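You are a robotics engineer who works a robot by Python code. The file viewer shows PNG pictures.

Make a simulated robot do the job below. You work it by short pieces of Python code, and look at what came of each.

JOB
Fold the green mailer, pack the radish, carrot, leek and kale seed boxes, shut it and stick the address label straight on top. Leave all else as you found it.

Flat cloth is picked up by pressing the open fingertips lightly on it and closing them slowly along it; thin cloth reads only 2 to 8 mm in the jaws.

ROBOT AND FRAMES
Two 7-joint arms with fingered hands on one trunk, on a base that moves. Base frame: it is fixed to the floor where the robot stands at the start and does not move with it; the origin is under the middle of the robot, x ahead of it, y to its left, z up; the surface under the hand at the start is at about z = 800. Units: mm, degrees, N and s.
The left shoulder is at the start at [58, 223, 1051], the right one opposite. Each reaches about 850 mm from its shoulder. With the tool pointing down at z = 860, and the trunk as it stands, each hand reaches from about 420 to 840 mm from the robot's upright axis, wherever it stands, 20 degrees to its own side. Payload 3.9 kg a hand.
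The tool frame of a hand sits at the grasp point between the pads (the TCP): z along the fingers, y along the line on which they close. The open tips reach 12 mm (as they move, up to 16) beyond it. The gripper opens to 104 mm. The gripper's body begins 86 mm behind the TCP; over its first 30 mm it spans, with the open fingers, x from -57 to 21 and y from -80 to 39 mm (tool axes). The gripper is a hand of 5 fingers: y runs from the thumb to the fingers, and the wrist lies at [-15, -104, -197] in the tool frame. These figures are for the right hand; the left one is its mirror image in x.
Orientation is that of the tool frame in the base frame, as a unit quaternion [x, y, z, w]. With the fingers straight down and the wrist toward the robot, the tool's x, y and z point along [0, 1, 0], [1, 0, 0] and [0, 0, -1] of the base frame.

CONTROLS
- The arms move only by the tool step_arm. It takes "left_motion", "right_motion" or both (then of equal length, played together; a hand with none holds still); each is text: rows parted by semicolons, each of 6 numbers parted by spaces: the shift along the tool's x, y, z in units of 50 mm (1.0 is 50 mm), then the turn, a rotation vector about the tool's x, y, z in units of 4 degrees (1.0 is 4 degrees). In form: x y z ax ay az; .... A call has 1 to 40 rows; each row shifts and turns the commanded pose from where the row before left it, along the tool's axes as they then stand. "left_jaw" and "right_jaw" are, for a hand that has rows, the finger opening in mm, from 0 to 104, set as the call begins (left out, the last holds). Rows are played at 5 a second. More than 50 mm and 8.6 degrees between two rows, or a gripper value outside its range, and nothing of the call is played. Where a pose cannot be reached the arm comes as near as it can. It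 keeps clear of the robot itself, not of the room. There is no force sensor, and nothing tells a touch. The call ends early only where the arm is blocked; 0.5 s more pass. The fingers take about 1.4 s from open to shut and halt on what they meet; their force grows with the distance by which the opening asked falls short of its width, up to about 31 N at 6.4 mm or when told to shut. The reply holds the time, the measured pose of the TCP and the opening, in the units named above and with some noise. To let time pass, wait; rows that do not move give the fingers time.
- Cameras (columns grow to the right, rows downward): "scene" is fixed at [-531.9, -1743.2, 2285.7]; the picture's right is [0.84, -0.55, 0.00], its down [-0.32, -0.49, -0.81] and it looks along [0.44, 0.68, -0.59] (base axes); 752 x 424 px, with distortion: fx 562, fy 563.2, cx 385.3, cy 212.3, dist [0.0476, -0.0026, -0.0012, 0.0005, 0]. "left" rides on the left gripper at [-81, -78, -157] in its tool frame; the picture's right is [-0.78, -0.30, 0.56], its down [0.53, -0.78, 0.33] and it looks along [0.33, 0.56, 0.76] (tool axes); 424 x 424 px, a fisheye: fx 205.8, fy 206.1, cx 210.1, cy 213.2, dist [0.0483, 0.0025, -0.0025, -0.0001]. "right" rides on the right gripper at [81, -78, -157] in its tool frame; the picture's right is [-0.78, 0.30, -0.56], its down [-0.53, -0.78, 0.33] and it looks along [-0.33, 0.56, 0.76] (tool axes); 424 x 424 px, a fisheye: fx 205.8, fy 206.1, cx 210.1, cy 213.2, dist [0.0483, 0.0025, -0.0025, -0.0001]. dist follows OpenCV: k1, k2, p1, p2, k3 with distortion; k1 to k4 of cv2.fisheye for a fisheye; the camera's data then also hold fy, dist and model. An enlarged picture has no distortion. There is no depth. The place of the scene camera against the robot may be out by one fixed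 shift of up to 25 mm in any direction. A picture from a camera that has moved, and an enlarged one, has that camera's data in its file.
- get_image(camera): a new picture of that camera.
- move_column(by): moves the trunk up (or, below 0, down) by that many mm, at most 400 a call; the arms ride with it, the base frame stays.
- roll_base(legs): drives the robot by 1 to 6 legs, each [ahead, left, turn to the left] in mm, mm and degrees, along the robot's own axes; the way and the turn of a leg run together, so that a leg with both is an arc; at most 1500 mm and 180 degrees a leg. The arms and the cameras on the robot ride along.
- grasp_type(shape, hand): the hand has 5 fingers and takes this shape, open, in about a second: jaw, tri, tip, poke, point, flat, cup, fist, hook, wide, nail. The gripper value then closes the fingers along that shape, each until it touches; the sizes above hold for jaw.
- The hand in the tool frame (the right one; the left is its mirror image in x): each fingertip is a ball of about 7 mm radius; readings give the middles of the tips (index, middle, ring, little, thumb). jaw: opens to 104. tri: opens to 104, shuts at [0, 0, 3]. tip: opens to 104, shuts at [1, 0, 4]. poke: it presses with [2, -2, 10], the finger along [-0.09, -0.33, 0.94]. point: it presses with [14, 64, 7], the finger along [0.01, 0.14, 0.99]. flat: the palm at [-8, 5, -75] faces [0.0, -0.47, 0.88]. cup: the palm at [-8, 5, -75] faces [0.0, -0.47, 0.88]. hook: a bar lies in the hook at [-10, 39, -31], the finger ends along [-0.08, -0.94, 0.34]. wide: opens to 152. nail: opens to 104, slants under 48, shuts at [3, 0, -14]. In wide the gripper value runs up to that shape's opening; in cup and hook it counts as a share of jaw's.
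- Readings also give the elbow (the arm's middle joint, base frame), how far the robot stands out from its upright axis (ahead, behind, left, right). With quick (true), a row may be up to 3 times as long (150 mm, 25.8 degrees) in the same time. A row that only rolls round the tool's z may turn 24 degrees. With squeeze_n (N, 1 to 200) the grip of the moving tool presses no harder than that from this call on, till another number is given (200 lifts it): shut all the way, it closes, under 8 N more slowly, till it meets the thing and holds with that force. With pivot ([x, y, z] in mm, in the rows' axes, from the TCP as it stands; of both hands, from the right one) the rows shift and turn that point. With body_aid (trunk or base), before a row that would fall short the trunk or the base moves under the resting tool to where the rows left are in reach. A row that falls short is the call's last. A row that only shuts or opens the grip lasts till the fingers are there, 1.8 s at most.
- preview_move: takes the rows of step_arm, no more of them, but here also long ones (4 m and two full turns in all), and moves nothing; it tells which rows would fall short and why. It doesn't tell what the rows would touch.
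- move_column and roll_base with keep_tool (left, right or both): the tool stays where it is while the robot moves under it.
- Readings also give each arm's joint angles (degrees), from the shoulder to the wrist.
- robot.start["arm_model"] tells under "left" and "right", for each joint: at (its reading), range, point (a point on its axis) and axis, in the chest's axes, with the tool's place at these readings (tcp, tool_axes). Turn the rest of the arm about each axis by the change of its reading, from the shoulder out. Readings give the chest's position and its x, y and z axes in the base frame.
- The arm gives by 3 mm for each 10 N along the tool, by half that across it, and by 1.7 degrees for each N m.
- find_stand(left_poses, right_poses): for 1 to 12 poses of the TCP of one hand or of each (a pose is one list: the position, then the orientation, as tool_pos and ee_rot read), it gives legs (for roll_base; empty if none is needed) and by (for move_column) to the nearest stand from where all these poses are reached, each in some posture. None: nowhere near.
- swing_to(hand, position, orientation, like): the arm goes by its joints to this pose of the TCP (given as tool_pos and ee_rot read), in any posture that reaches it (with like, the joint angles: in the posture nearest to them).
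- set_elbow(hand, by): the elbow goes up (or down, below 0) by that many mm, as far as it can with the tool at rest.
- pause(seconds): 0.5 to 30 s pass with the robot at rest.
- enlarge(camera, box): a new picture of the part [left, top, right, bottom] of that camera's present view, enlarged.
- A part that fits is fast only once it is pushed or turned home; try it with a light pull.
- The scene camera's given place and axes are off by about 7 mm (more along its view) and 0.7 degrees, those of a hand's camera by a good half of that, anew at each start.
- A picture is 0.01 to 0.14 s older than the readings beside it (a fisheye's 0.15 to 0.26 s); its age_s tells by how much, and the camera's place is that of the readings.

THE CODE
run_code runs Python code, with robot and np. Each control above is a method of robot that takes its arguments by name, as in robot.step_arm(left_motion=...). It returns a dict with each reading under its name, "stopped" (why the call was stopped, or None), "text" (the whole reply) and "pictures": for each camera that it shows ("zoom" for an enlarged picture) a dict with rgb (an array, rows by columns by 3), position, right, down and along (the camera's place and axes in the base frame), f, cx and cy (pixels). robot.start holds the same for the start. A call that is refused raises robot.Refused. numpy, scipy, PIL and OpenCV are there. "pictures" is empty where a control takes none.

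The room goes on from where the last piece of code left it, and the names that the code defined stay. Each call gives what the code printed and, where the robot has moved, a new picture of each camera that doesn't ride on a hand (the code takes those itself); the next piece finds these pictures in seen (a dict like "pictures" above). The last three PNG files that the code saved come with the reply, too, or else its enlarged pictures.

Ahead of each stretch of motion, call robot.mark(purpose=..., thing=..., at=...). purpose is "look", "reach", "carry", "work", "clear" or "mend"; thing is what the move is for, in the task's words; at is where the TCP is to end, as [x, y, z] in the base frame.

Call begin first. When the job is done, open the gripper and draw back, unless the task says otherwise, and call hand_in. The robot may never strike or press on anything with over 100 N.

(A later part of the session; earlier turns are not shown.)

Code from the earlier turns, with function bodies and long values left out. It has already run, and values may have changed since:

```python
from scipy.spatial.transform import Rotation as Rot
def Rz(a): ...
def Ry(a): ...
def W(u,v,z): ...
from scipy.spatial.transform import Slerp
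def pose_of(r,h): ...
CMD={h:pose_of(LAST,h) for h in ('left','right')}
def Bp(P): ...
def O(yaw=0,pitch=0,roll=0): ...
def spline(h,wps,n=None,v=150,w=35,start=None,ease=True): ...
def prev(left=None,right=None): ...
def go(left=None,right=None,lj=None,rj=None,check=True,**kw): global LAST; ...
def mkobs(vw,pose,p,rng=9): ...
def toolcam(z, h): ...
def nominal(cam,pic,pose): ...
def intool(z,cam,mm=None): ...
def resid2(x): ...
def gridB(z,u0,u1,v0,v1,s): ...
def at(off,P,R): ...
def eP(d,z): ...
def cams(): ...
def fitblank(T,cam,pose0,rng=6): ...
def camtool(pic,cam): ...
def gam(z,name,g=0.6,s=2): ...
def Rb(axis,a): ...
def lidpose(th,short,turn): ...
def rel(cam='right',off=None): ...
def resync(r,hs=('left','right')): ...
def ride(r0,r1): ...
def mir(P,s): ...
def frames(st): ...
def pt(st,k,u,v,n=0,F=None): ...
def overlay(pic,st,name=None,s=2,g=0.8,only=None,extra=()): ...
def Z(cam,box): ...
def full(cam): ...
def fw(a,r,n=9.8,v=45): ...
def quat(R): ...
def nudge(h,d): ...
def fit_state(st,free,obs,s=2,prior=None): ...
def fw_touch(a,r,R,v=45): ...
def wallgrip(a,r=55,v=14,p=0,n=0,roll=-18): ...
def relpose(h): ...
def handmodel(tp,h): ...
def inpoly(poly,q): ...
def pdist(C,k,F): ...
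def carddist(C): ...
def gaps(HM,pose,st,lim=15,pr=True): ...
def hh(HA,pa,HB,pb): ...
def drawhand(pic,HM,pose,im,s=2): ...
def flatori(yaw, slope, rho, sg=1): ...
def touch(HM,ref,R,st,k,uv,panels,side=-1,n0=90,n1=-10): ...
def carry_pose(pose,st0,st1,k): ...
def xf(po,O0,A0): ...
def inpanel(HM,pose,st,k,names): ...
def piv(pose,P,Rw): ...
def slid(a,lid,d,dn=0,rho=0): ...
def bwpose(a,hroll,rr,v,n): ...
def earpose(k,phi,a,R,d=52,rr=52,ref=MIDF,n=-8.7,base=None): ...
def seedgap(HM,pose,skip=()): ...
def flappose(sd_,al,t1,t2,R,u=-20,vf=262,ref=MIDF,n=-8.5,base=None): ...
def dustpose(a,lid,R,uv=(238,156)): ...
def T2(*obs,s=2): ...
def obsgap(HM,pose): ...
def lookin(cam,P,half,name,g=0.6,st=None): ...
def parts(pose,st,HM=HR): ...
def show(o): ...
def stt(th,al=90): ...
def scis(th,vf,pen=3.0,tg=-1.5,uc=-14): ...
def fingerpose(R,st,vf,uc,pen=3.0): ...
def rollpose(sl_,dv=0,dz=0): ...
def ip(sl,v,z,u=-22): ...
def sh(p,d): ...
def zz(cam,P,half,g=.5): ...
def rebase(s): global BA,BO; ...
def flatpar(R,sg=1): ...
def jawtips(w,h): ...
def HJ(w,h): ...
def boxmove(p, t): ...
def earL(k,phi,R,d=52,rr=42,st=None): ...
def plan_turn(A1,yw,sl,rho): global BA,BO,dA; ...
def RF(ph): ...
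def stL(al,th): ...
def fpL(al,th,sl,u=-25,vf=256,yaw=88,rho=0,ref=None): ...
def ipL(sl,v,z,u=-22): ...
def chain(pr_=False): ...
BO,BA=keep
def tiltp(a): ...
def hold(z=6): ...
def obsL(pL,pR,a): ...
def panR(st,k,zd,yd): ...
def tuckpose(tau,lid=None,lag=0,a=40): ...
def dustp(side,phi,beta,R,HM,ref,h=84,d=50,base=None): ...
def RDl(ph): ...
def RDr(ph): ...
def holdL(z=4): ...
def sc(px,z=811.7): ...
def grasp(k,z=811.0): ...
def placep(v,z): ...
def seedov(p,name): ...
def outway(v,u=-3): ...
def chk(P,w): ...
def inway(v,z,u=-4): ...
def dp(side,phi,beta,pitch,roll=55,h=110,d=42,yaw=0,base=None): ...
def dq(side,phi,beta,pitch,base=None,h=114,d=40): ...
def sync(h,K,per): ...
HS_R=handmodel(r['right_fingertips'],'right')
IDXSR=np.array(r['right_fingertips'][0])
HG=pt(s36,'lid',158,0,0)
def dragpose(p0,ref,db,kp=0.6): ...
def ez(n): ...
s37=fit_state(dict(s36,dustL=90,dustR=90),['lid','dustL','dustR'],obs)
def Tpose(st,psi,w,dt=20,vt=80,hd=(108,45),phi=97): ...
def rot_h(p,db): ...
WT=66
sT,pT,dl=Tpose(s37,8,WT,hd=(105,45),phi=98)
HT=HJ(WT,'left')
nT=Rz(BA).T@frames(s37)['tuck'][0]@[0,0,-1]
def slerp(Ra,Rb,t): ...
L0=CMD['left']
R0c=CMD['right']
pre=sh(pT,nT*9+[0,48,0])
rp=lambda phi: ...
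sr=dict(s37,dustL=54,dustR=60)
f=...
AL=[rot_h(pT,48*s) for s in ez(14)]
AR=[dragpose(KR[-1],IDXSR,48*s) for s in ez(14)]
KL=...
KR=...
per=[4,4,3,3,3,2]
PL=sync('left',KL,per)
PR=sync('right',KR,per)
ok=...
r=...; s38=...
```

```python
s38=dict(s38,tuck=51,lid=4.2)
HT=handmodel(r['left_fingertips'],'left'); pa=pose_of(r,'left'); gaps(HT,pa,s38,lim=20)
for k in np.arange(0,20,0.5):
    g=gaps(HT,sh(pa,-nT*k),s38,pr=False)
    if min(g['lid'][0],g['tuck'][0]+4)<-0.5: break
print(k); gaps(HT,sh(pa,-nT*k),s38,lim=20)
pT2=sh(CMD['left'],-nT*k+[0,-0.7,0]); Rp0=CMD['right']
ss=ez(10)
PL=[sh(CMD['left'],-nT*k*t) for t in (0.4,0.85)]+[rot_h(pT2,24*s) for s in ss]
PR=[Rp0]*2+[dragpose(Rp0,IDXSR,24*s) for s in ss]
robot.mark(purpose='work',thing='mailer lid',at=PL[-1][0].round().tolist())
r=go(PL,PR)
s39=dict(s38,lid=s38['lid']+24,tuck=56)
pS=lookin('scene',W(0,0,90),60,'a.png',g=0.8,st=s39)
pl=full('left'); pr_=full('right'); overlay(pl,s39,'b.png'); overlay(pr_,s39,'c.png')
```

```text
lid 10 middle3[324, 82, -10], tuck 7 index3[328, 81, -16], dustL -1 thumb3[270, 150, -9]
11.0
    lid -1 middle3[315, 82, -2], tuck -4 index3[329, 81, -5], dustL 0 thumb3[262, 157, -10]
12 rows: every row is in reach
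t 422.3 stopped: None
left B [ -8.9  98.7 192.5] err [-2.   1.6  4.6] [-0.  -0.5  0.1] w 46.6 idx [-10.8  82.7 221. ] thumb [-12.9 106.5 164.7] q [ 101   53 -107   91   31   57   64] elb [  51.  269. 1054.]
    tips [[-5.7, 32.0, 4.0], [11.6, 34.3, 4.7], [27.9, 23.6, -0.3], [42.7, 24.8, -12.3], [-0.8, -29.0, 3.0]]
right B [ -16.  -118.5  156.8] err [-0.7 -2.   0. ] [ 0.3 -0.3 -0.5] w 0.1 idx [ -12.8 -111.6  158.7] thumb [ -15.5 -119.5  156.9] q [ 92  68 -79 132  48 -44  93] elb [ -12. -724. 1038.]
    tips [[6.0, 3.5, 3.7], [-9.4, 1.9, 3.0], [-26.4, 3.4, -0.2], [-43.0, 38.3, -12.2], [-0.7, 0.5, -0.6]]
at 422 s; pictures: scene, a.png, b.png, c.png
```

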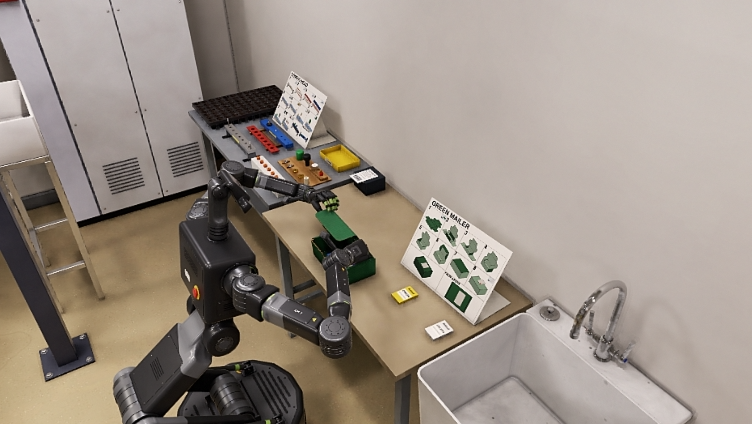

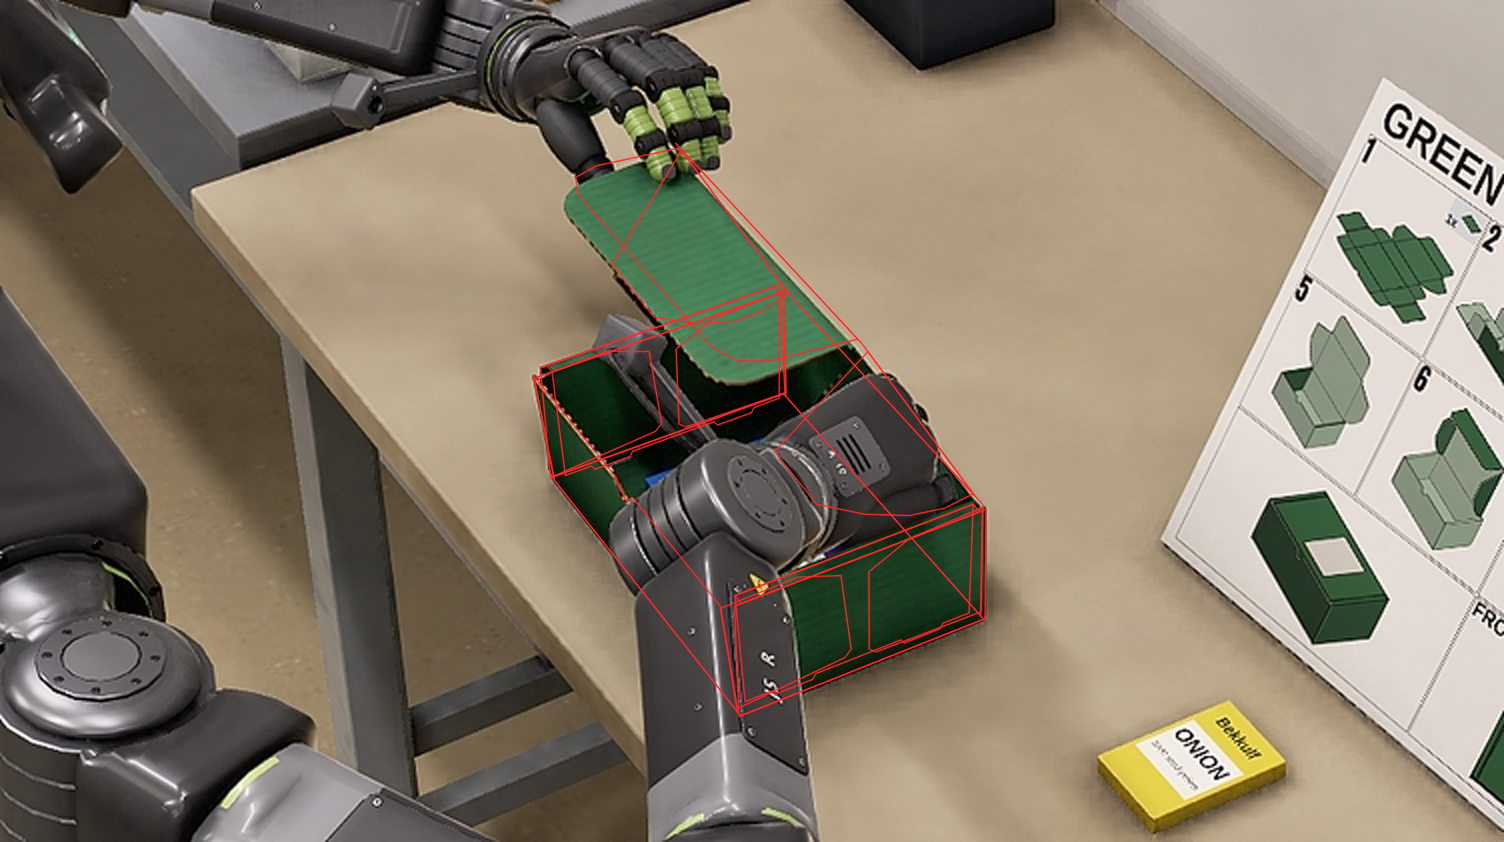

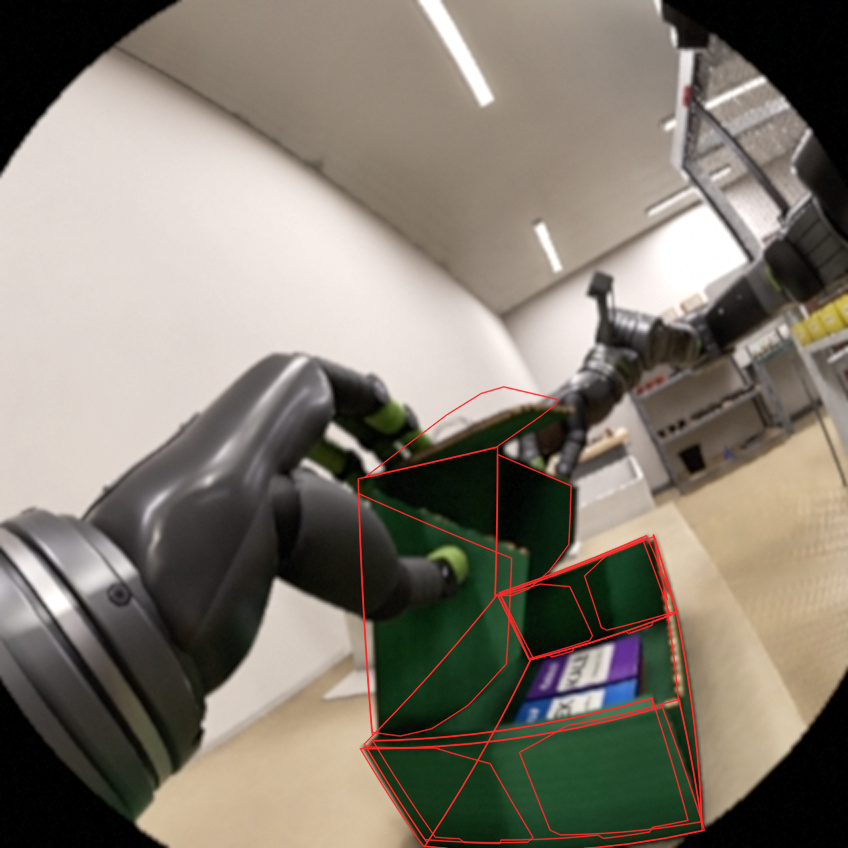

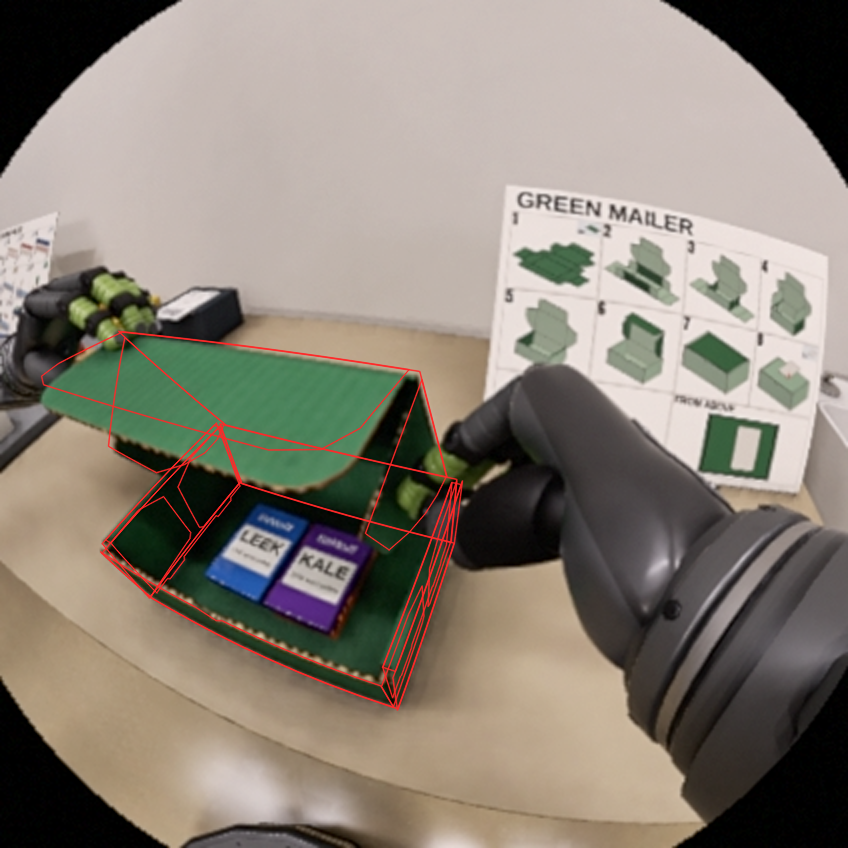

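```python
obs=[(pS,'tuck',(308,-102.6),(842,345)),(pS,'tuck',(360,-102.6),(745,384)),(pS,'tuck',(382.5,-80),(686,354)),(pS,'tuck',(382.5,80),(567,217)),
(pl,'dustL',(276.5,179.2),(529,547)),(pl,'lid',(308,107.7),(370,476)),(pl,'dustR',(276.5,-179.2),(579,488)),(pr_,'lid',(308,-107.7),(418,377)),(pr_,'dustR',(276.5,-179.2),(362,540)),(pr_,'tuck',(382.5,-80),(277,487))]
s39=fit_state(dict(s39,tuck=66),['lid','tuck','dustL','dustR'],obs)
HT=handmodel(r['left_fingertips'],'left'); pa=pose_of(r,'left'); gaps(HT,pa,s39,lim=15); gaps(HS_R,pose_of(r,'right'),s39)
db=54-(s39['lid']+s39['back']-90); print(db)
gaps(HT,rot_h(pa,db),dict(s39,lid=s39['lid']+db),lim=25); gaps(HS_R,dragpose(pose_of(r,'right'),IDXSR,db),dict(s39,lid=s39['lid']+db),lim=25)
overlay(pS,s39,'a.png'); overlay(pl,s39,'b.png')
z=lookin('left',pt(s39,'dustL',185,140),70,'c.png',g=0.5)
```

```text
{'lid': 31.3, 'tuck': 56.8, 'dustL': 115.3, 'dustR': 99.5} res [ 1.8  2.6  6.8 -3.5  7.   6.4 -0.7 -2.7 -3.   1.9  1.6  1.9 -1.4  2.2
 -1.8  4.9 -0.6  3.  -4.7 -0.1]
    lid 1 middle3[314, 83, -8], tuck -1 index3[322, 83, -8], dustL 5 thumb3[275, 142, -15]
    dustR 2 index3[269, -147, -11]
23.67156740936774
    lid 1 middle3[314, 83, -8], tuck -1 index3[322, 83, -8], efL 25 thumb2[-187, 164, -9], dustL 5 thumb3[275, 142, -15], outL 23 thumb2[-39, 233, -4], topL 23 thumb2[-39, 196, -33], inL 24 thumb2[-39, 174, 12]
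    lid 18 index2[283, -129, 19], efR 18 middle3[-177, -169, -8], dustR 2 index3[269, -147, -11], outR 15 middle3[-33, -224, -3], topR 15 middle3[-33, -196, -24], inR 17 middle3[-33, -183, 11]
at 422 s; pictures: a.png, b.png, c.png
```

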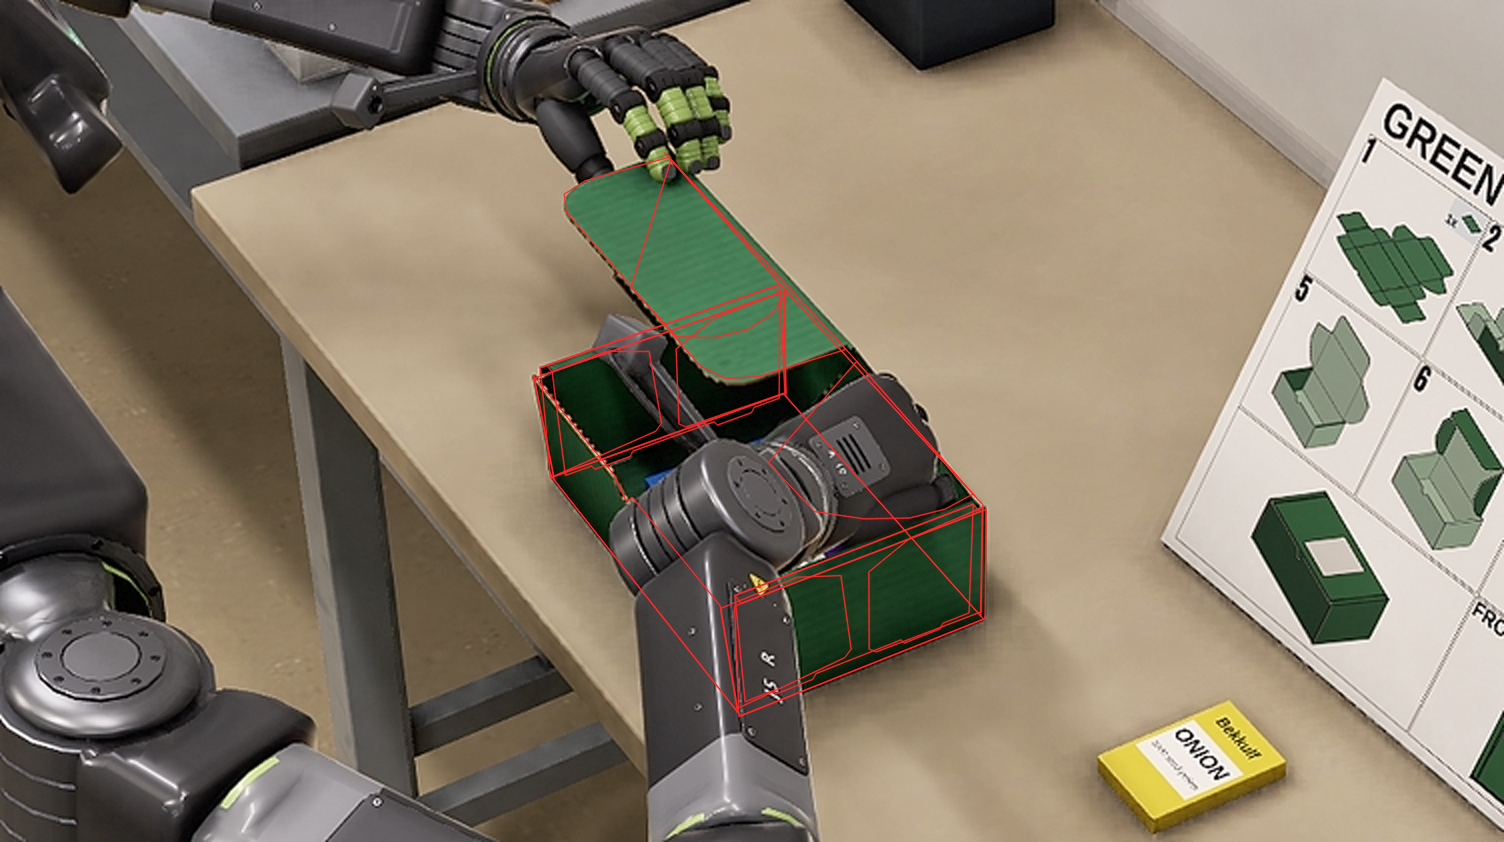

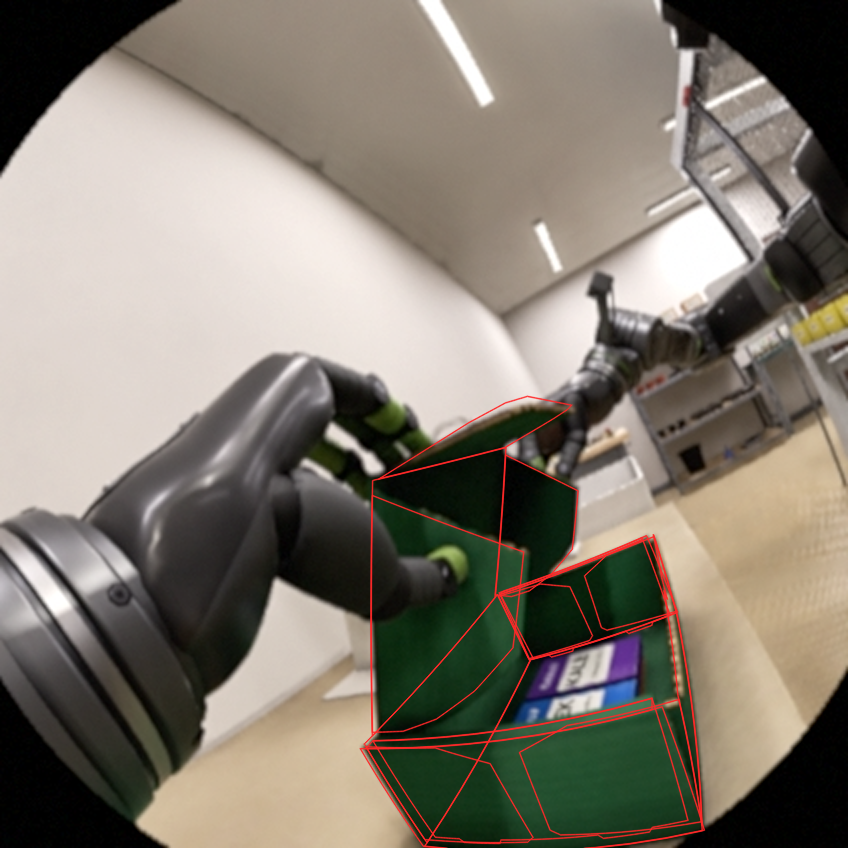

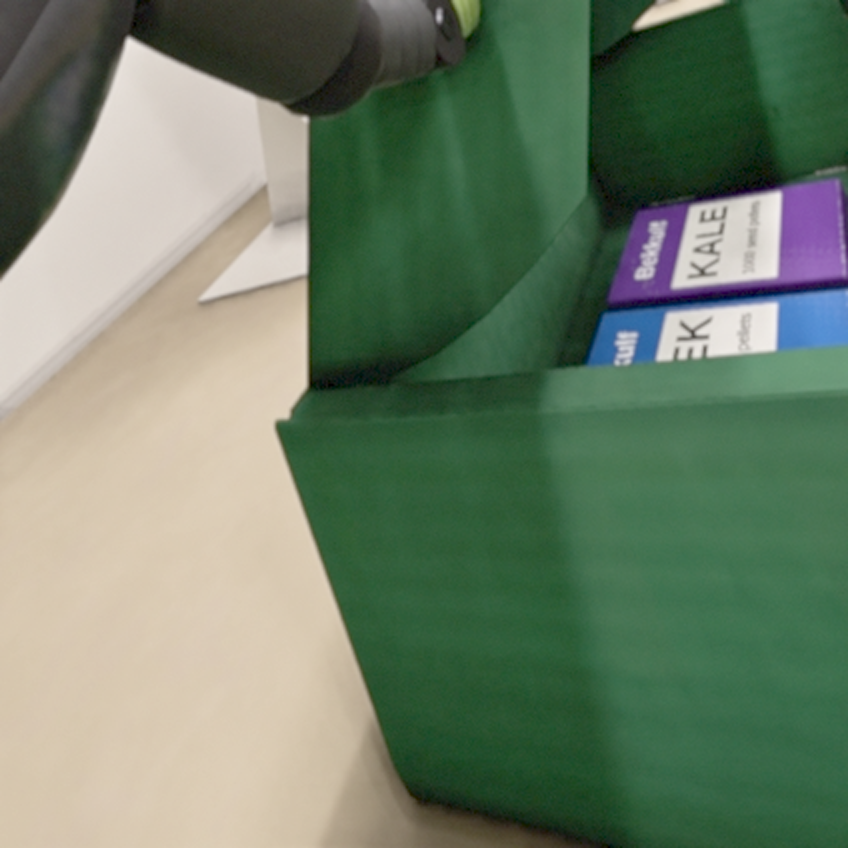

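```python
Lp0=CMD['left']; Rp0=CMD['right']; ss=ez(9)
PL=[rot_h(Lp0,23*s) for s in ss]; PR=[dragpose(Rp0,IDXSR,23*s) for s in ss]
robot.mark(purpose='work',thing='mailer lid',at=PL[-1][0].round().tolist())
r=go(PL,PR)
s40=dict(s39,lid=s39['lid']+23,tuck=60,dustL=108)
pS=lookin('scene',W(0,0,90),60,'a.png',g=0.8,st=s40)
pl=full('left'); pr_=full('right'); overlay(pl,s40,'b.png'); overlay(pr_,s40,'c.png')
```

```text
9 rows: every row is in reach
t 424.4 stopped: None
left B [-42.3  99.2 148.7] err [-1.1  2.1  2.5] [ 0.1 -0.1  0.3] w 46.3 idx [-55.   83.3 173.4] thumb [-33.3 108.  120.2] q [  93   56 -104   95   26   62   39] elb [  37.  280. 1024.]
    tips [[-6.0, 31.2, 4.0], [10.8, 32.2, 5.0], [27.9, 23.6, -0.3], [42.7, 24.8, -12.3], [0.7, -31.0, 3.0]]
right B [ -35.7 -115.1  114.1] err [ 1.4  1.4 -0.6] [ 0.4  0.1 -0.5] w 0.1 idx [ -33.  -108.2  116.7] thumb [ -35.3 -116.   114.3] q [ 73  70 -76 139   7 -40 110] elb [ -41. -730. 1001.]
    tips [[6.0, 3.5, 3.7], [-9.4, 1.9, 3.0], [-26.4, 3.4, -0.2], [-43.0, 38.3, -12.2], [-0.7, 0.5, -0.6]]
at 424 s; pictures: scene, a.png, b.png, c.png
```

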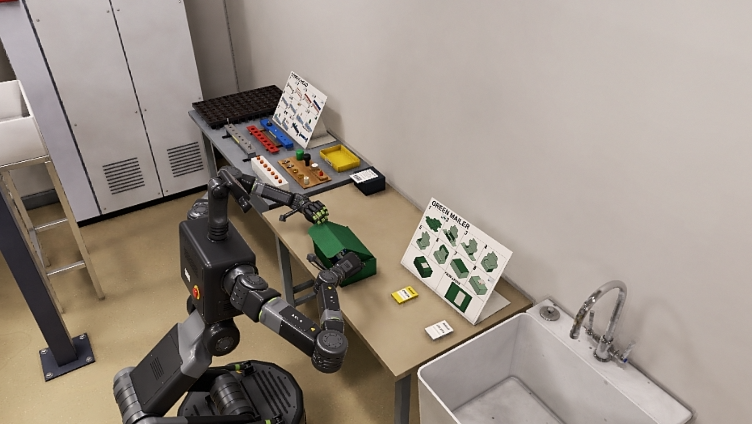

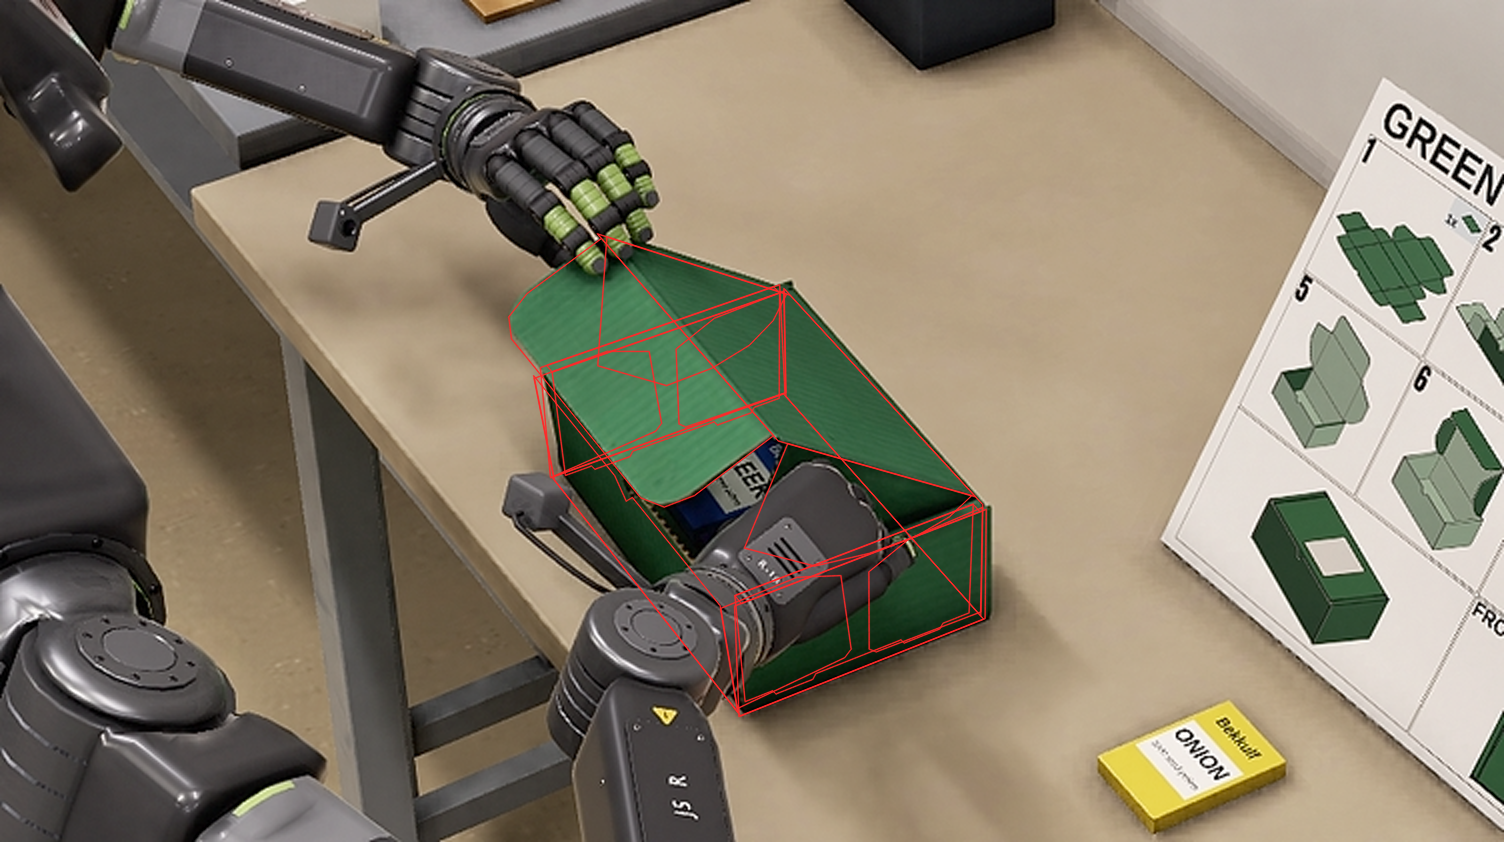

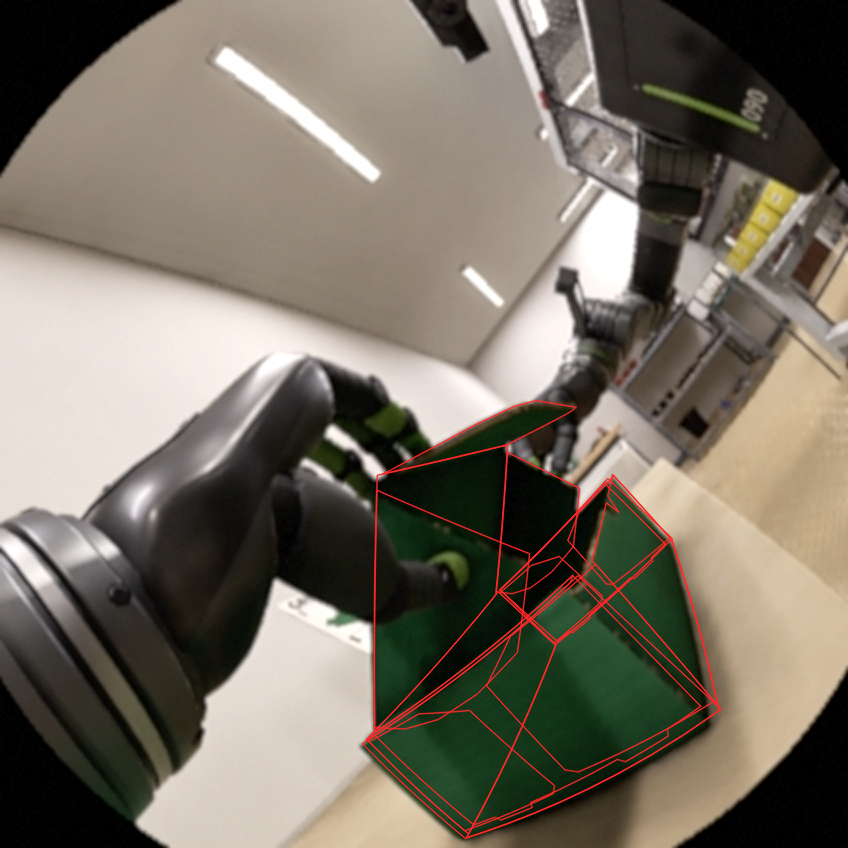

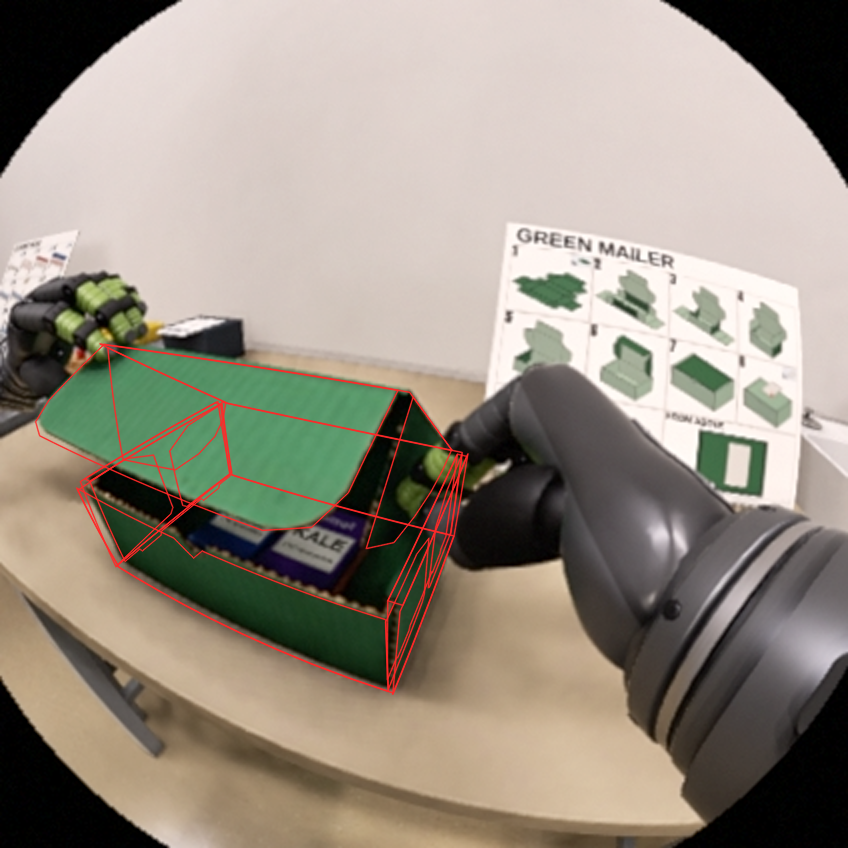

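```python
obs=[(pS,'base',(77,-118.7),(990,618)),(pS,'outR',(78,-199.7),(990,507)),(pS,'outL',(78,199.7),(790,283)),(pS,'base',(-77,118.7),(559,474)),(pS,'tuck',(308,-102.6),(773,436)),(pS,'tuck',(382.5,80),(511,326)),
(pl,'base',(77,118.7),(464,837)),(pl,'outL',(78,199.7),(360,745)),(pl,'base',(-77,118.7),(714,713)),(pl,'lid',(308,107.7),(375,476)),(pr_,'lid',(308,-107.7),(411,391)),(pr_,'tuck',(382.5,-80),(268,528)),(pr_,'base',(-77,-118.7),(390,688))]
s40=fit_state(s40,['du','dv','yaw','lid','tuck'],obs)
overlay(pS,s40,'a.png')
z1=lookin('left',W(-80,110,70),60,'b.png',g=0.55,st=s40)
z2=lookin('right',W(-80,-110,70),60,'c.png',g=0.55,st=s40)
print({h:[j['range'] for j in robot.start['arm_model'][h]['joints']] if 'joints' in robot.start['arm_model'][h] else robot.start['arm_model'][h] for h in ('left',)})
```

```text
{'du': 2.7, 'dv': -0.5, 'yaw': -0.4, 'lid': 54.5, 'tuck': 55.7} res [-1.8 -0.2 -0.6  0.6 -2.4  0.5 -1.2 -0.2  1.9 -0.2  0.9  3.2 -1.5 -0.3
  0.4 -1.2 -1.8  0.7  0.   2.1 -0.2  0.7 -2.8 -2.8  2.5  0.9]
{'left': {'at': [85.36, 50.56, -28.33, 111.32, 66.16, -115.27, 38.39], 'range': [[-66.0, 170.0], [-23.0, 147.0], [-147.0, 147.0], [2.0, 144.0], [-164.0, 164.0], [-115.0, 115.0], [-172.0, 172.0]], 'point': [[37.7, 153.1, 0.4], [37.7, 222.6, 0.5], [100.0, 298.5, -4.4], [253.9, 469.6, 1.1], [285.7, 427.4, 84.6], [321.7, 311.9, 250.9], [361.7, 311.9, 213.2]], 'axis': [[0.0001, -1.0, -0.0004], [0.0788, -0.0004, 0.9969], [-0.6332, -0.7724, 0.0497], [0.6404, -0.5589, -0.5268], [-0.1748, 0.5619, -0.8085], [-0.4253, -0.7837, -0.4527], [-0.7285, -0.0004, 0.6851]], 'slides': [False, False, False, False, False, False, False], 'tcp': [458.0, 297.0, 74.2], 'tool_axes': [[-0.0002, 1.0, 0.0004], [0.9855, 0.0001, 0.1695], [0.1695, 0.0004, -0.9855]]}}
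at 424 s; pictures: a.png, b.png, c.png
```

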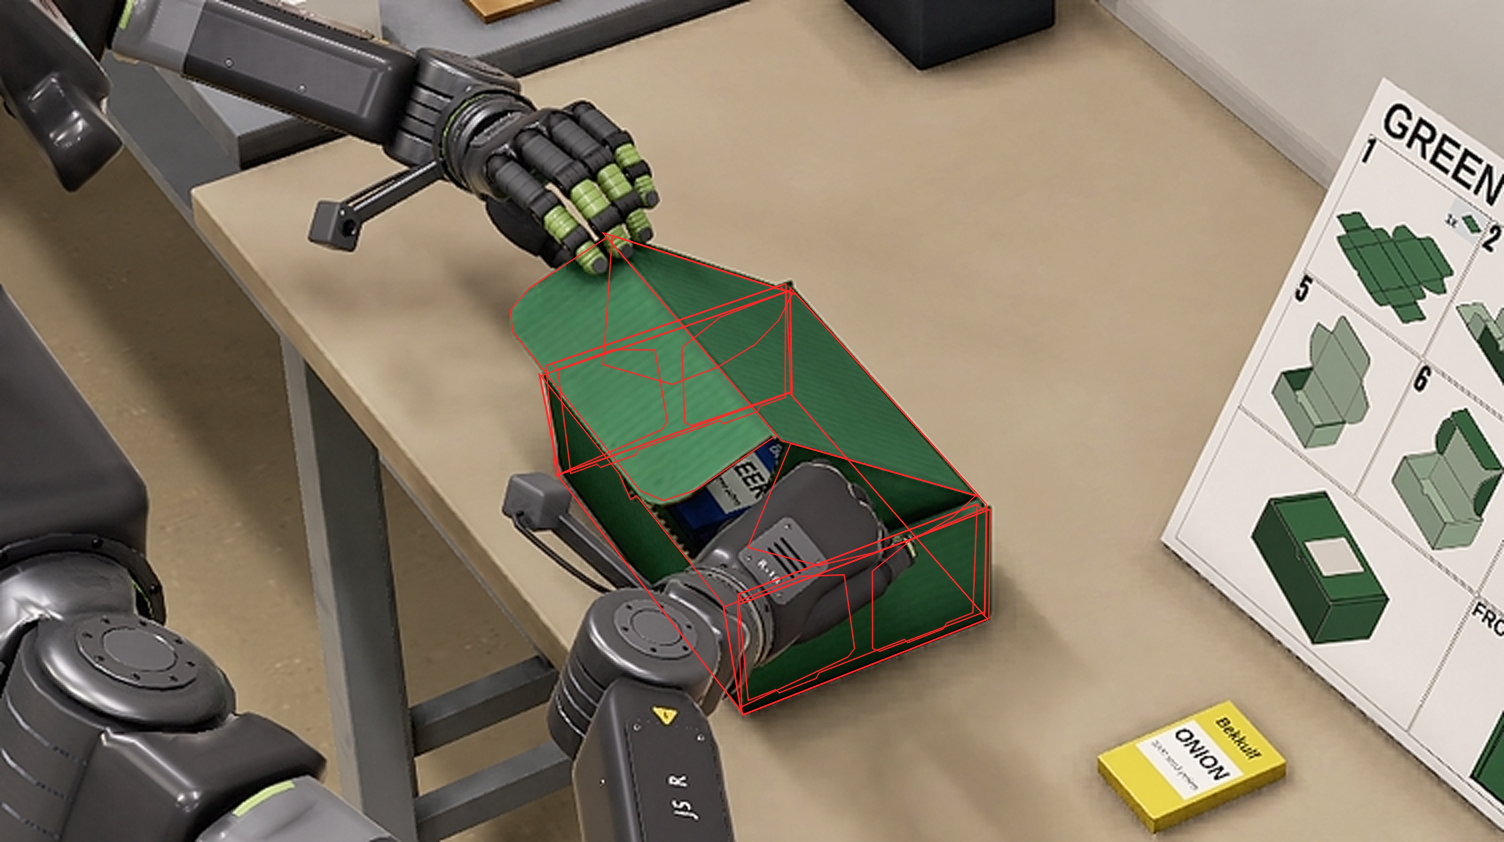

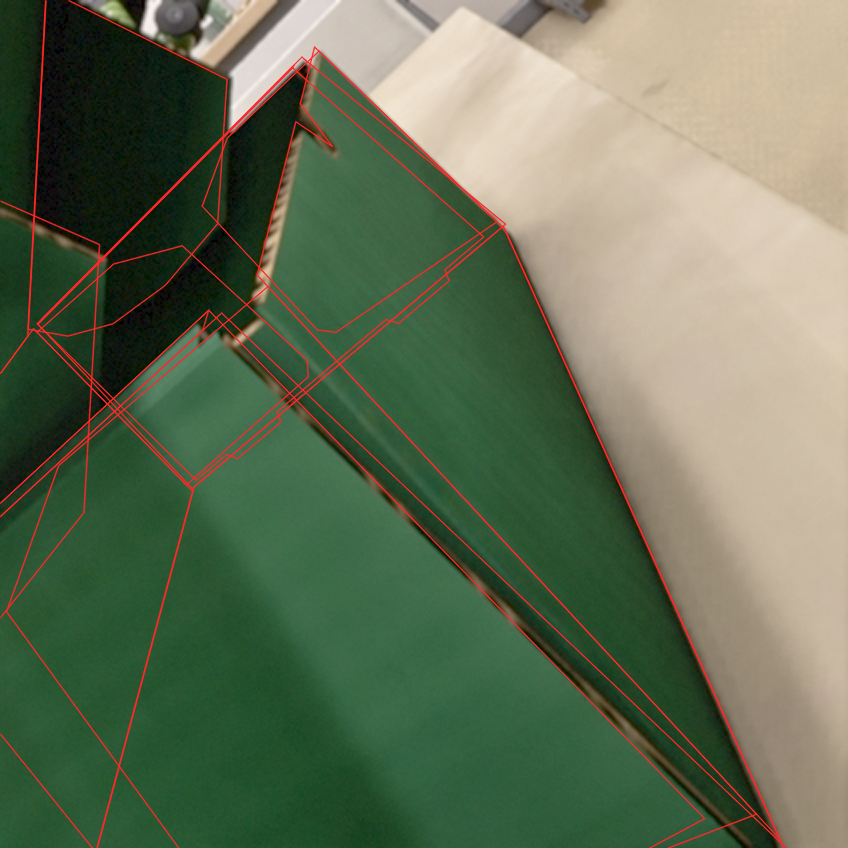

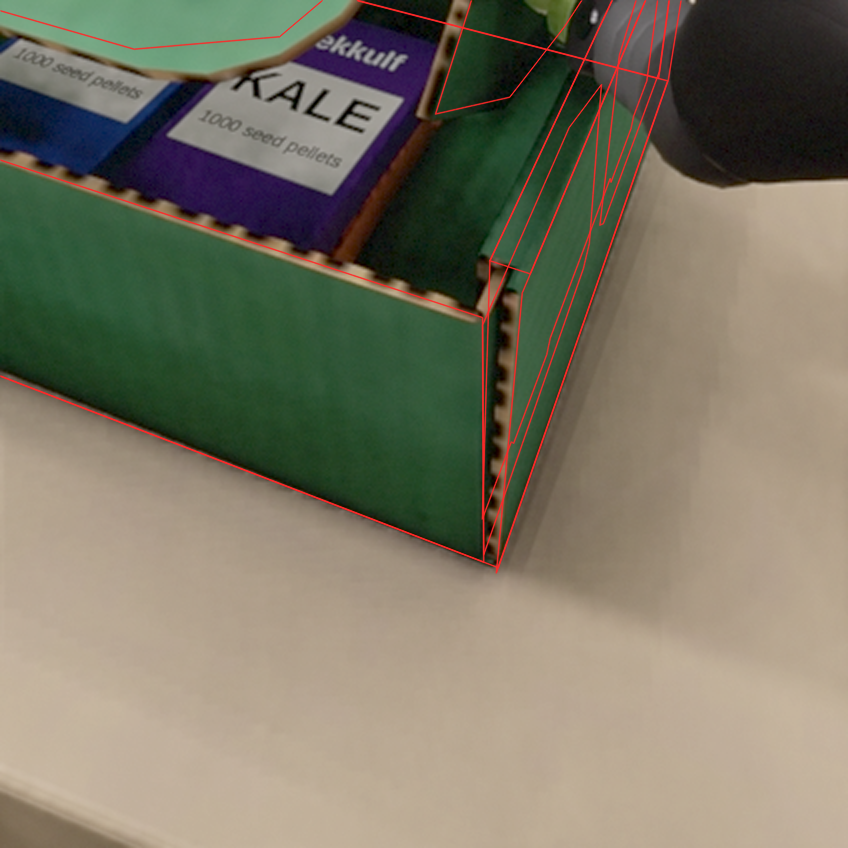

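```python
print(BO,BA,{k:round(v,1) for k,v in s40.items()})
if abs(s40['du'])>0: rebase(s40)
HG=pt(s40,'lid',158,0,0); print(Bp(HG))
def stt(beta,tau,base=None): b=base or s40; return dict(b,lid=90-b['back']+beta,tuck=tau,dustL=89,dustR=89)
def Cpose(beta,tau,w,psi,dt=46,vt=-15):
    # thumb on the tuck, finger row parallel to the lid top
    s=stt(beta,tau); F=frames(s); tp=jawtips(w,'right'); Th=pt(s,'tuck',308+dt,vt,-9.9,F)
    Ql,tl=F['lid']; nthumb=(Ql.T@(Th-tl))[2]
    def Rof(a): return Ql@Rz(psi)@Ry(a)@np.array([[0,-1,0],[1,0,0],[0,0,1.]])@np.diag([1,1,1.])
    best=None
    for a in np.arange(-89,89,0.5):
        R=Rof(a); m=max(nthumb+(Ql.T@R@(t-tp[4]))[2] for t in tp[:3])
        if best is None or abs(m+8.8)<best[0]: best=(abs(m+8.8),R)
    return s,at(tp[4],Th,best[1])
for w_ in (50,62):
  for psi in (0,-25,-45,25,45):
    s,p=Cpose(55,104,w_,psi); F=frames(s)
    print(w_,psi,'z',(Rz(BA).T@p[1][:,2]).round(2),'y',(Rz(BA).T@p[1][:,1]).round(2),'x',(Rz(BA).T@p[1][:,0]).round(2),'wrist',(p[0]+p[1]@[-15,-104,-197]).round(), [(F['lid'][0].T@(p[0]+p[1]@t-F['lid'][1])).round().tolist() for t in jawtips(w_,'right')[[0,2]]])
    gaps(HJ(w_,'right'),p,s,lim=12)
```

```text
[ 297.33675459 -211.8111623   799.4       ] -2.017934391800927 {'front': 84.8, 'back': 89, 'lid': 54.5, 'tuck': 55.7, 'ebL': 90, 'efL': 90, 'dustL': 108, 'outL': 89, 'topL': 90, 'inL': 91, 'ebR': 90, 'efR': 90, 'dustR': 99.5, 'outR': 89, 'topR': 90, 'inR': 91, 'du': 2.7, 'dv': -0.5, 'dz': 0, 'yaw': -0.4, 'tilt': 0, 'roll': 0}
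BO [ 300.  -212.4  799.4] BA -2.43
[ 7.84136449e+01 -1.50818899e-14  8.28876633e+01]
50 0 z [ 0.43 -0.   -0.9 ] y [ 0.9  -0.    0.43] x [-0.  1.  0.] wrist [  79. -233. 1078.] [[274.0, -9.0, -9.0], [276.0, -42.0, -12.0]]
    lid 0 middle3[273, -26, -9], tuck 0 thumb3[354, -15, -10]
50 -25 z [ 0.36  0.37 -0.86] y [0.86 0.21 0.46] x [-0.35  0.91  0.24] wrist [  96. -321. 1064.] [[279.0, 4.0, -9.0], [267.0, -27.0, -12.0]]
    lid 0 middle3[272, -11, -9], tuck 0 thumb3[354, -15, -10]
50 -45 z [ 0.22  0.62 -0.76] y [0.78 0.35 0.51] x [-0.58  0.71  0.41] wrist [ 131. -379. 1037.] [[287.0, 12.0, -9.0], [266.0, -13.0, -12.0]]
    lid 0 middle3[275, 1, -9], tuck 0 thumb3[354, -15, -10]
50 25 z [ 0.36 -0.37 -0.86] y [ 0.86 -0.21  0.46] x [ 0.35  0.91 -0.24] wrist [  93. -144. 1071.] [[274.0, -23.0, -9.0], [291.0, -53.0, -12.0]]
    lid 0 middle3[281, -39, -9], tuck 0 thumb3[354, -15, -10]
50 45 z [ 0.22 -0.62 -0.76] y [ 0.78 -0.35  0.51] x [ 0.58  0.71 -0.41] wrist [ 127.  -83. 1049.] [[279.0, -34.0, -9.0], [304.0, -56.0, -12.0]]
    lid 0 middle3[291, -46, -9], tuck 0 thumb3[354, -15, -10]
62 0 z [ 0.22 -0.   -0.98] y [ 0.98 -0.    0.22] x [-0.  1.  0.] wrist [ 122. -235. 1110.] [[254.0, -9.0, -9.0], [256.0, -43.0, -12.0]]
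    lid 0 middle3[253, -26, -9], tuck 0 thumb3[354, -15, -10]
62 -25 z [ 0.16  0.31 -0.94] y [0.92 0.29 0.25] x [-0.35  0.91  0.24] wrist [ 139. -315. 1096.] [[261.0, 13.0, -9.0], [249.0, -18.0, -12.0]]
    lid 0 middle3[254, -2, -9], tuck 0 thumb3[354, -15, -10]
62 -45 z [ 0.04  0.52 -0.85] y [0.81 0.48 0.33] x [-0.58  0.71  0.41] wrist [ 171. -368. 1071.] [[273.0, 27.0, -9.0], [251.0, 1.0, -12.0]]
    lid 0 middle3[261, 15, -9], tuck 0 thumb3[354, -15, -10]
62 25 z [ 0.16 -0.31 -0.94] y [ 0.92 -0.29  0.25] x [ 0.35  0.91 -0.24] wrist [ 135. -153. 1103.] [[256.0, -32.0, -9.0], [272.0, -62.0, -12.0]]
    lid 0 middle3[263, -47, -9], tuck 0 thumb3[354, -15, -10]
62 45 z [ 0.04 -0.52 -0.85] y [ 0.81 -0.48  0.33] x [ 0.58  0.71 -0.41] wrist [ 165.  -97. 1084.] [[265.0, -48.0, -9.0], [290.0, -71.0, -12.0]]
    lid 0 middle3[277, -60, -9], tuck 0 thumb3[354, -15, -10]
at 424 s; pictures: none, as the robot has not moved
```

```python
WC=58; HC=HJ(WC,'right'); TC=jawtips(WC,'right')
sC,pC=Cpose(55,100,WC,-30,dt=46,vt=-10); RC=pC[1]
def cth(beta,tau,R=None,dt=46,n=0): s=stt(beta,tau); return s,at(TC[4],pt(s,'tuck',308+dt,-10,-9.9-n),RC if R is None else R)
s_,pc0=cth(53.5,56,n=12); gaps(HC,pc0,s_,lim=30)
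HTn=handmodel(r['left_fingertips'],'left'); print(hh(HTn,CMD['left'],HC,pc0))
Rc=CMD['right']
wps=[(sh(Rc,[-2,-32,22])[0],slerp(Rc[1],RC,0.15)),(W(-45,-135,200),slerp(Rc[1],RC,0.5)),(W(-55,-60,215),slerp(Rc[1],RC,0.9)),sh(pc0,[0,-4,8]),cth(53.5,56,n=0)[1],cth(53.5,61)[1]]
PA=spline('right',wps,v=[110,160,160,130,60,35],w=35)
s0=dict(s40,dustR=89)
for i,p in enumerate(PA):
    g=gaps(HJ(min(WC,i*0.2*45),'right'),p,s0,pr=False); print(i,Bp(p[0]).round(),f(g))
PC=[cth(53.5+1.5*t,61+39*t)[1] for t in ez(8)]
def rot_k(p,db,ref,kp): return dragpose(p,ref,db,kp)
PD=[rot_h(PC[-1],17*t) for t in ez(7)]
prev(None,PA+PC+PD)
gaps(HC,PD[-1],stt(72,100),lim=25)
HO=HJ(70,'left')
for yaw,pitch,roll in ((-86,12,0),(-86,15,-8),(-75,15,0),(-60,20,0)):
    R=O(yaw,pitch,roll); p=touch(HO,jawtips(70,'left')[4],R,s40,'back',(77+58,52),['back','lid'],side=-1,n0=60)
    print(yaw,pitch,roll,Bp(p[0]).round(),[Bp(p[0]+p[1]@t).round().tolist() for t in jawtips(70,'left')[[0,4]]],hh(HO,p,HC,pC)); gaps(HO,p,s40,lim=25)
    prev(spline('left',[(W(60,170,150),slerp(CMD['left'][1],R,0.6)),p]),None)
```

```text
lid 22 middle3[307, 4, -31], tuck 12 thumb3[354, -10, -22]
(54, 'middle3', 'index3')
0 [ -39. -123.  116.] [('dustR', -1, 'index3', [270, -145, -7])]
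1 [ -40. -139.  123.] []
2 [ -41. -148.  139.] []
3 [ -43. -144.  175.] []
4 [ -45. -134.  201.] []
5 [ -49. -107.  210.] []
6 [-54. -71. 215.] []
7 [-57. -40. 213.] []
8 [-60. -12. 205.] []
9 [-60.  -2. 196.] []
10 [-57.   0. 184.] [('tuck', 3, 'thumb3', [354, -10, -13])]
11 [-56.   1. 178.] [('tuck', -3, 'thumb3', [355, -10, -7])]
12 [-56.   1. 176.] [('tuck', -4, 'thumb3', [355, -10, -6])]
28 rows: every row is in reach
    front -5 thumb3[-160, -10, 4], lid 0 middle3[263, 4, -9], tuck 0 thumb3[354, -10, -10]
-86 12 0 [95. 11. 71.] [[92.0, -32.0, 76.0], [92.0, 52.0, 60.0]] (56, 'palm', 'ring2')
    back -0 thumb2[161, 66, -11], lid -0 thumb2[151, 66, -9]
14 rows: every row is in reach
-86 15 -8 [92. 11. 73.] [[88.0, -30.0, 82.0], [89.0, 52.0, 60.0]] (65, 'palm', 'ring2')
    back -0 thumb2[149, 65, -11], lid -0 thumb2[150, 67, -8]
14 rows: every row is in reach
-75 15 0 [106.  12.  73.] [[111.0, -29.0, 81.0], [95.0, 52.0, 60.0]] (65, 'cam', 'index2')
    back -0 thumb2[160, 66, -11], lid -0 thumb2[150, 66, -8], tuck 24 cam[263, 108, -23], dustL 23 cam[302, 59, 15]
14 rows: every row is in reach
-60 20 0 [120.  18.  76.] [[135.0, -20.0, 88.0], [100.0, 52.0, 60.0]] (47, 'cam', 'index2')
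    back -0 thumb2[159, 66, -11], lid -0 thumb2[149, 66, -7], tuck 10 cam[277, 91, -20], dustL 14 cam[307, 78, 28]
14 rows: every row is in reach
at 424 s; pictures: scene
```

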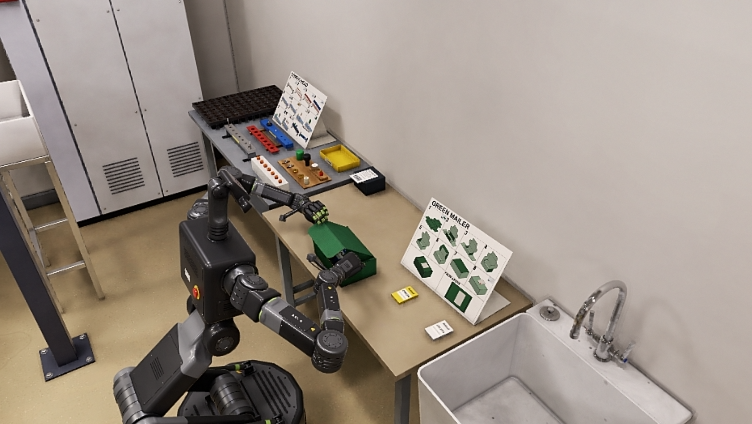

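```python
robot.mark(purpose='reach',thing='tuck flap of the mailer lid',at=PA[-1][0].round().tolist())
r=go(None,PA,rj=WC,squeeze_n=4)
s41=dict(s40,tuck=61,dustR=89)
pS=lookin('scene',W(0,0,90),60,'a.png',g=0.8,st=s41)
pl=full('left'); pr_=full('right'); overlay(pl,s41,'b.png'); overlay(pr_,s41,'c.png')
RS=O(-86,12,-6); pSt=touch(HO,jawtips(70,'left')[4],RS,s40,'back',(77+58,50),['back','lid'],side=-1,n0=60)
Lc=CMD['left']
wps=[(sh(Lc,[6,24,16])[0],slerp(Lc[1],RS,0.08)),(W(25,135,180),slerp(Lc[1],RS,0.45)),(W(100,75,145),slerp(Lc[1],RS,0.9)),sh(pSt,[14,6,18]),sh(pSt,[1.5,0,0])]
PB=spline('left',wps,v=[90,160,160,130,50],w=36)
for i,p in enumerate(PB):
    g=gaps(HTn if i<3 else HO,p,stt(51,68),pr=False); print(i,Bp(p[0]).round(),f(g),hh(HO,p,HC,CMD['right'])[0])
prev(PB,None)
```

```text
13 rows: every row is in reach
t 427.8 stopped: None
left B [-46.3  99.7 147.3] err [-1.7  2.5  1.1] [ 0.1 -0.   0.5] w 45.7 idx [-58.8  83.8 172.1] thumb [-38.1 108.2 117.5] q [  93   56 -104   95   26   62   39] elb [  36.  280. 1027.]
    tips [[-6.0, 31.2, 4.0], [10.2, 30.9, 5.1], [27.9, 23.6, -0.3], [42.7, 24.8, -12.3], [-0.3, -31.8, 3.7]]
right B [-5.43e+01  1.00e-01  1.78e+02] err [ 1.3 -0.6  1.8] [ 0.3 -0.3 -0.5] w 58.5 idx [-24.   17.8 188.2] thumb [-87.3  -9.9 163.9] q [104  41 -82 131  48 -67  87] elb [  98. -629. 1080.]
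    tips [[6.1, 35.8, 3.7], [-10.5, 36.0, 4.3], [-27.6, 36.2, -1.0], [-42.1, 39.3, -12.5], [0.6, -37.2, 2.2]]
0 [-45. 100. 148.] [('lid', -5, 'middle3', [311, 85, 1]), ('tuck', -6, 'middle3', [310, 85, -2]), ('dustL', -9, 'thumb3', [270, 151, -1])] 51
1 [-43. 110. 154.] [('lid', -2, 'middle3', [313, 93, -4]), ('tuck', -2, 'middle3', [306, 93, -6]), ('dustL', 1, 'thumb3', [273, 146, -11])] 59
2 [-39. 121. 162.] [('lid', 5, 'middle3', [314, 103, -13]), ('tuck', 5, 'index3', [315, 103, -13]), ('dustL', 10, 'middle3', [314, 95, 4])] 68
3 [-26. 127. 169.] [] 70
4 [ -4. 132. 176.] [] 72
5 [ 20. 135. 180.] [] 78
6 [ 42. 131. 178.] [] 83
7 [ 66. 117. 170.] [] 88
8 [ 88.  97. 159.] [] 92
9 [100.  77. 146.] [] 95
10 [102.  56. 131.] [] 94
11 [105.  33. 110.] [] 93
12 [106.  17.  93.] [] 92
13 [105.  12.  82.] [] 89
14 [99.  9. 75.] [('back', 7, 'thumb2', [154, 63, -18]), ('lid', 7, 'thumb2', [141, 63, -8])] 83
15 [95.  9. 72.] [('back', 3, 'thumb2', [162, 64, -14]), ('lid', 3, 'thumb2', [150, 64, -11])] 80
16 [94.  9. 71.] [('back', 1, 'thumb2', [161, 64, -12]), ('lid', 1, 'thumb2', [150, 64, -10])] 79
17 rows: every row is in reach
at 428 s; pictures: scene, a.png, b.png, c.png
```

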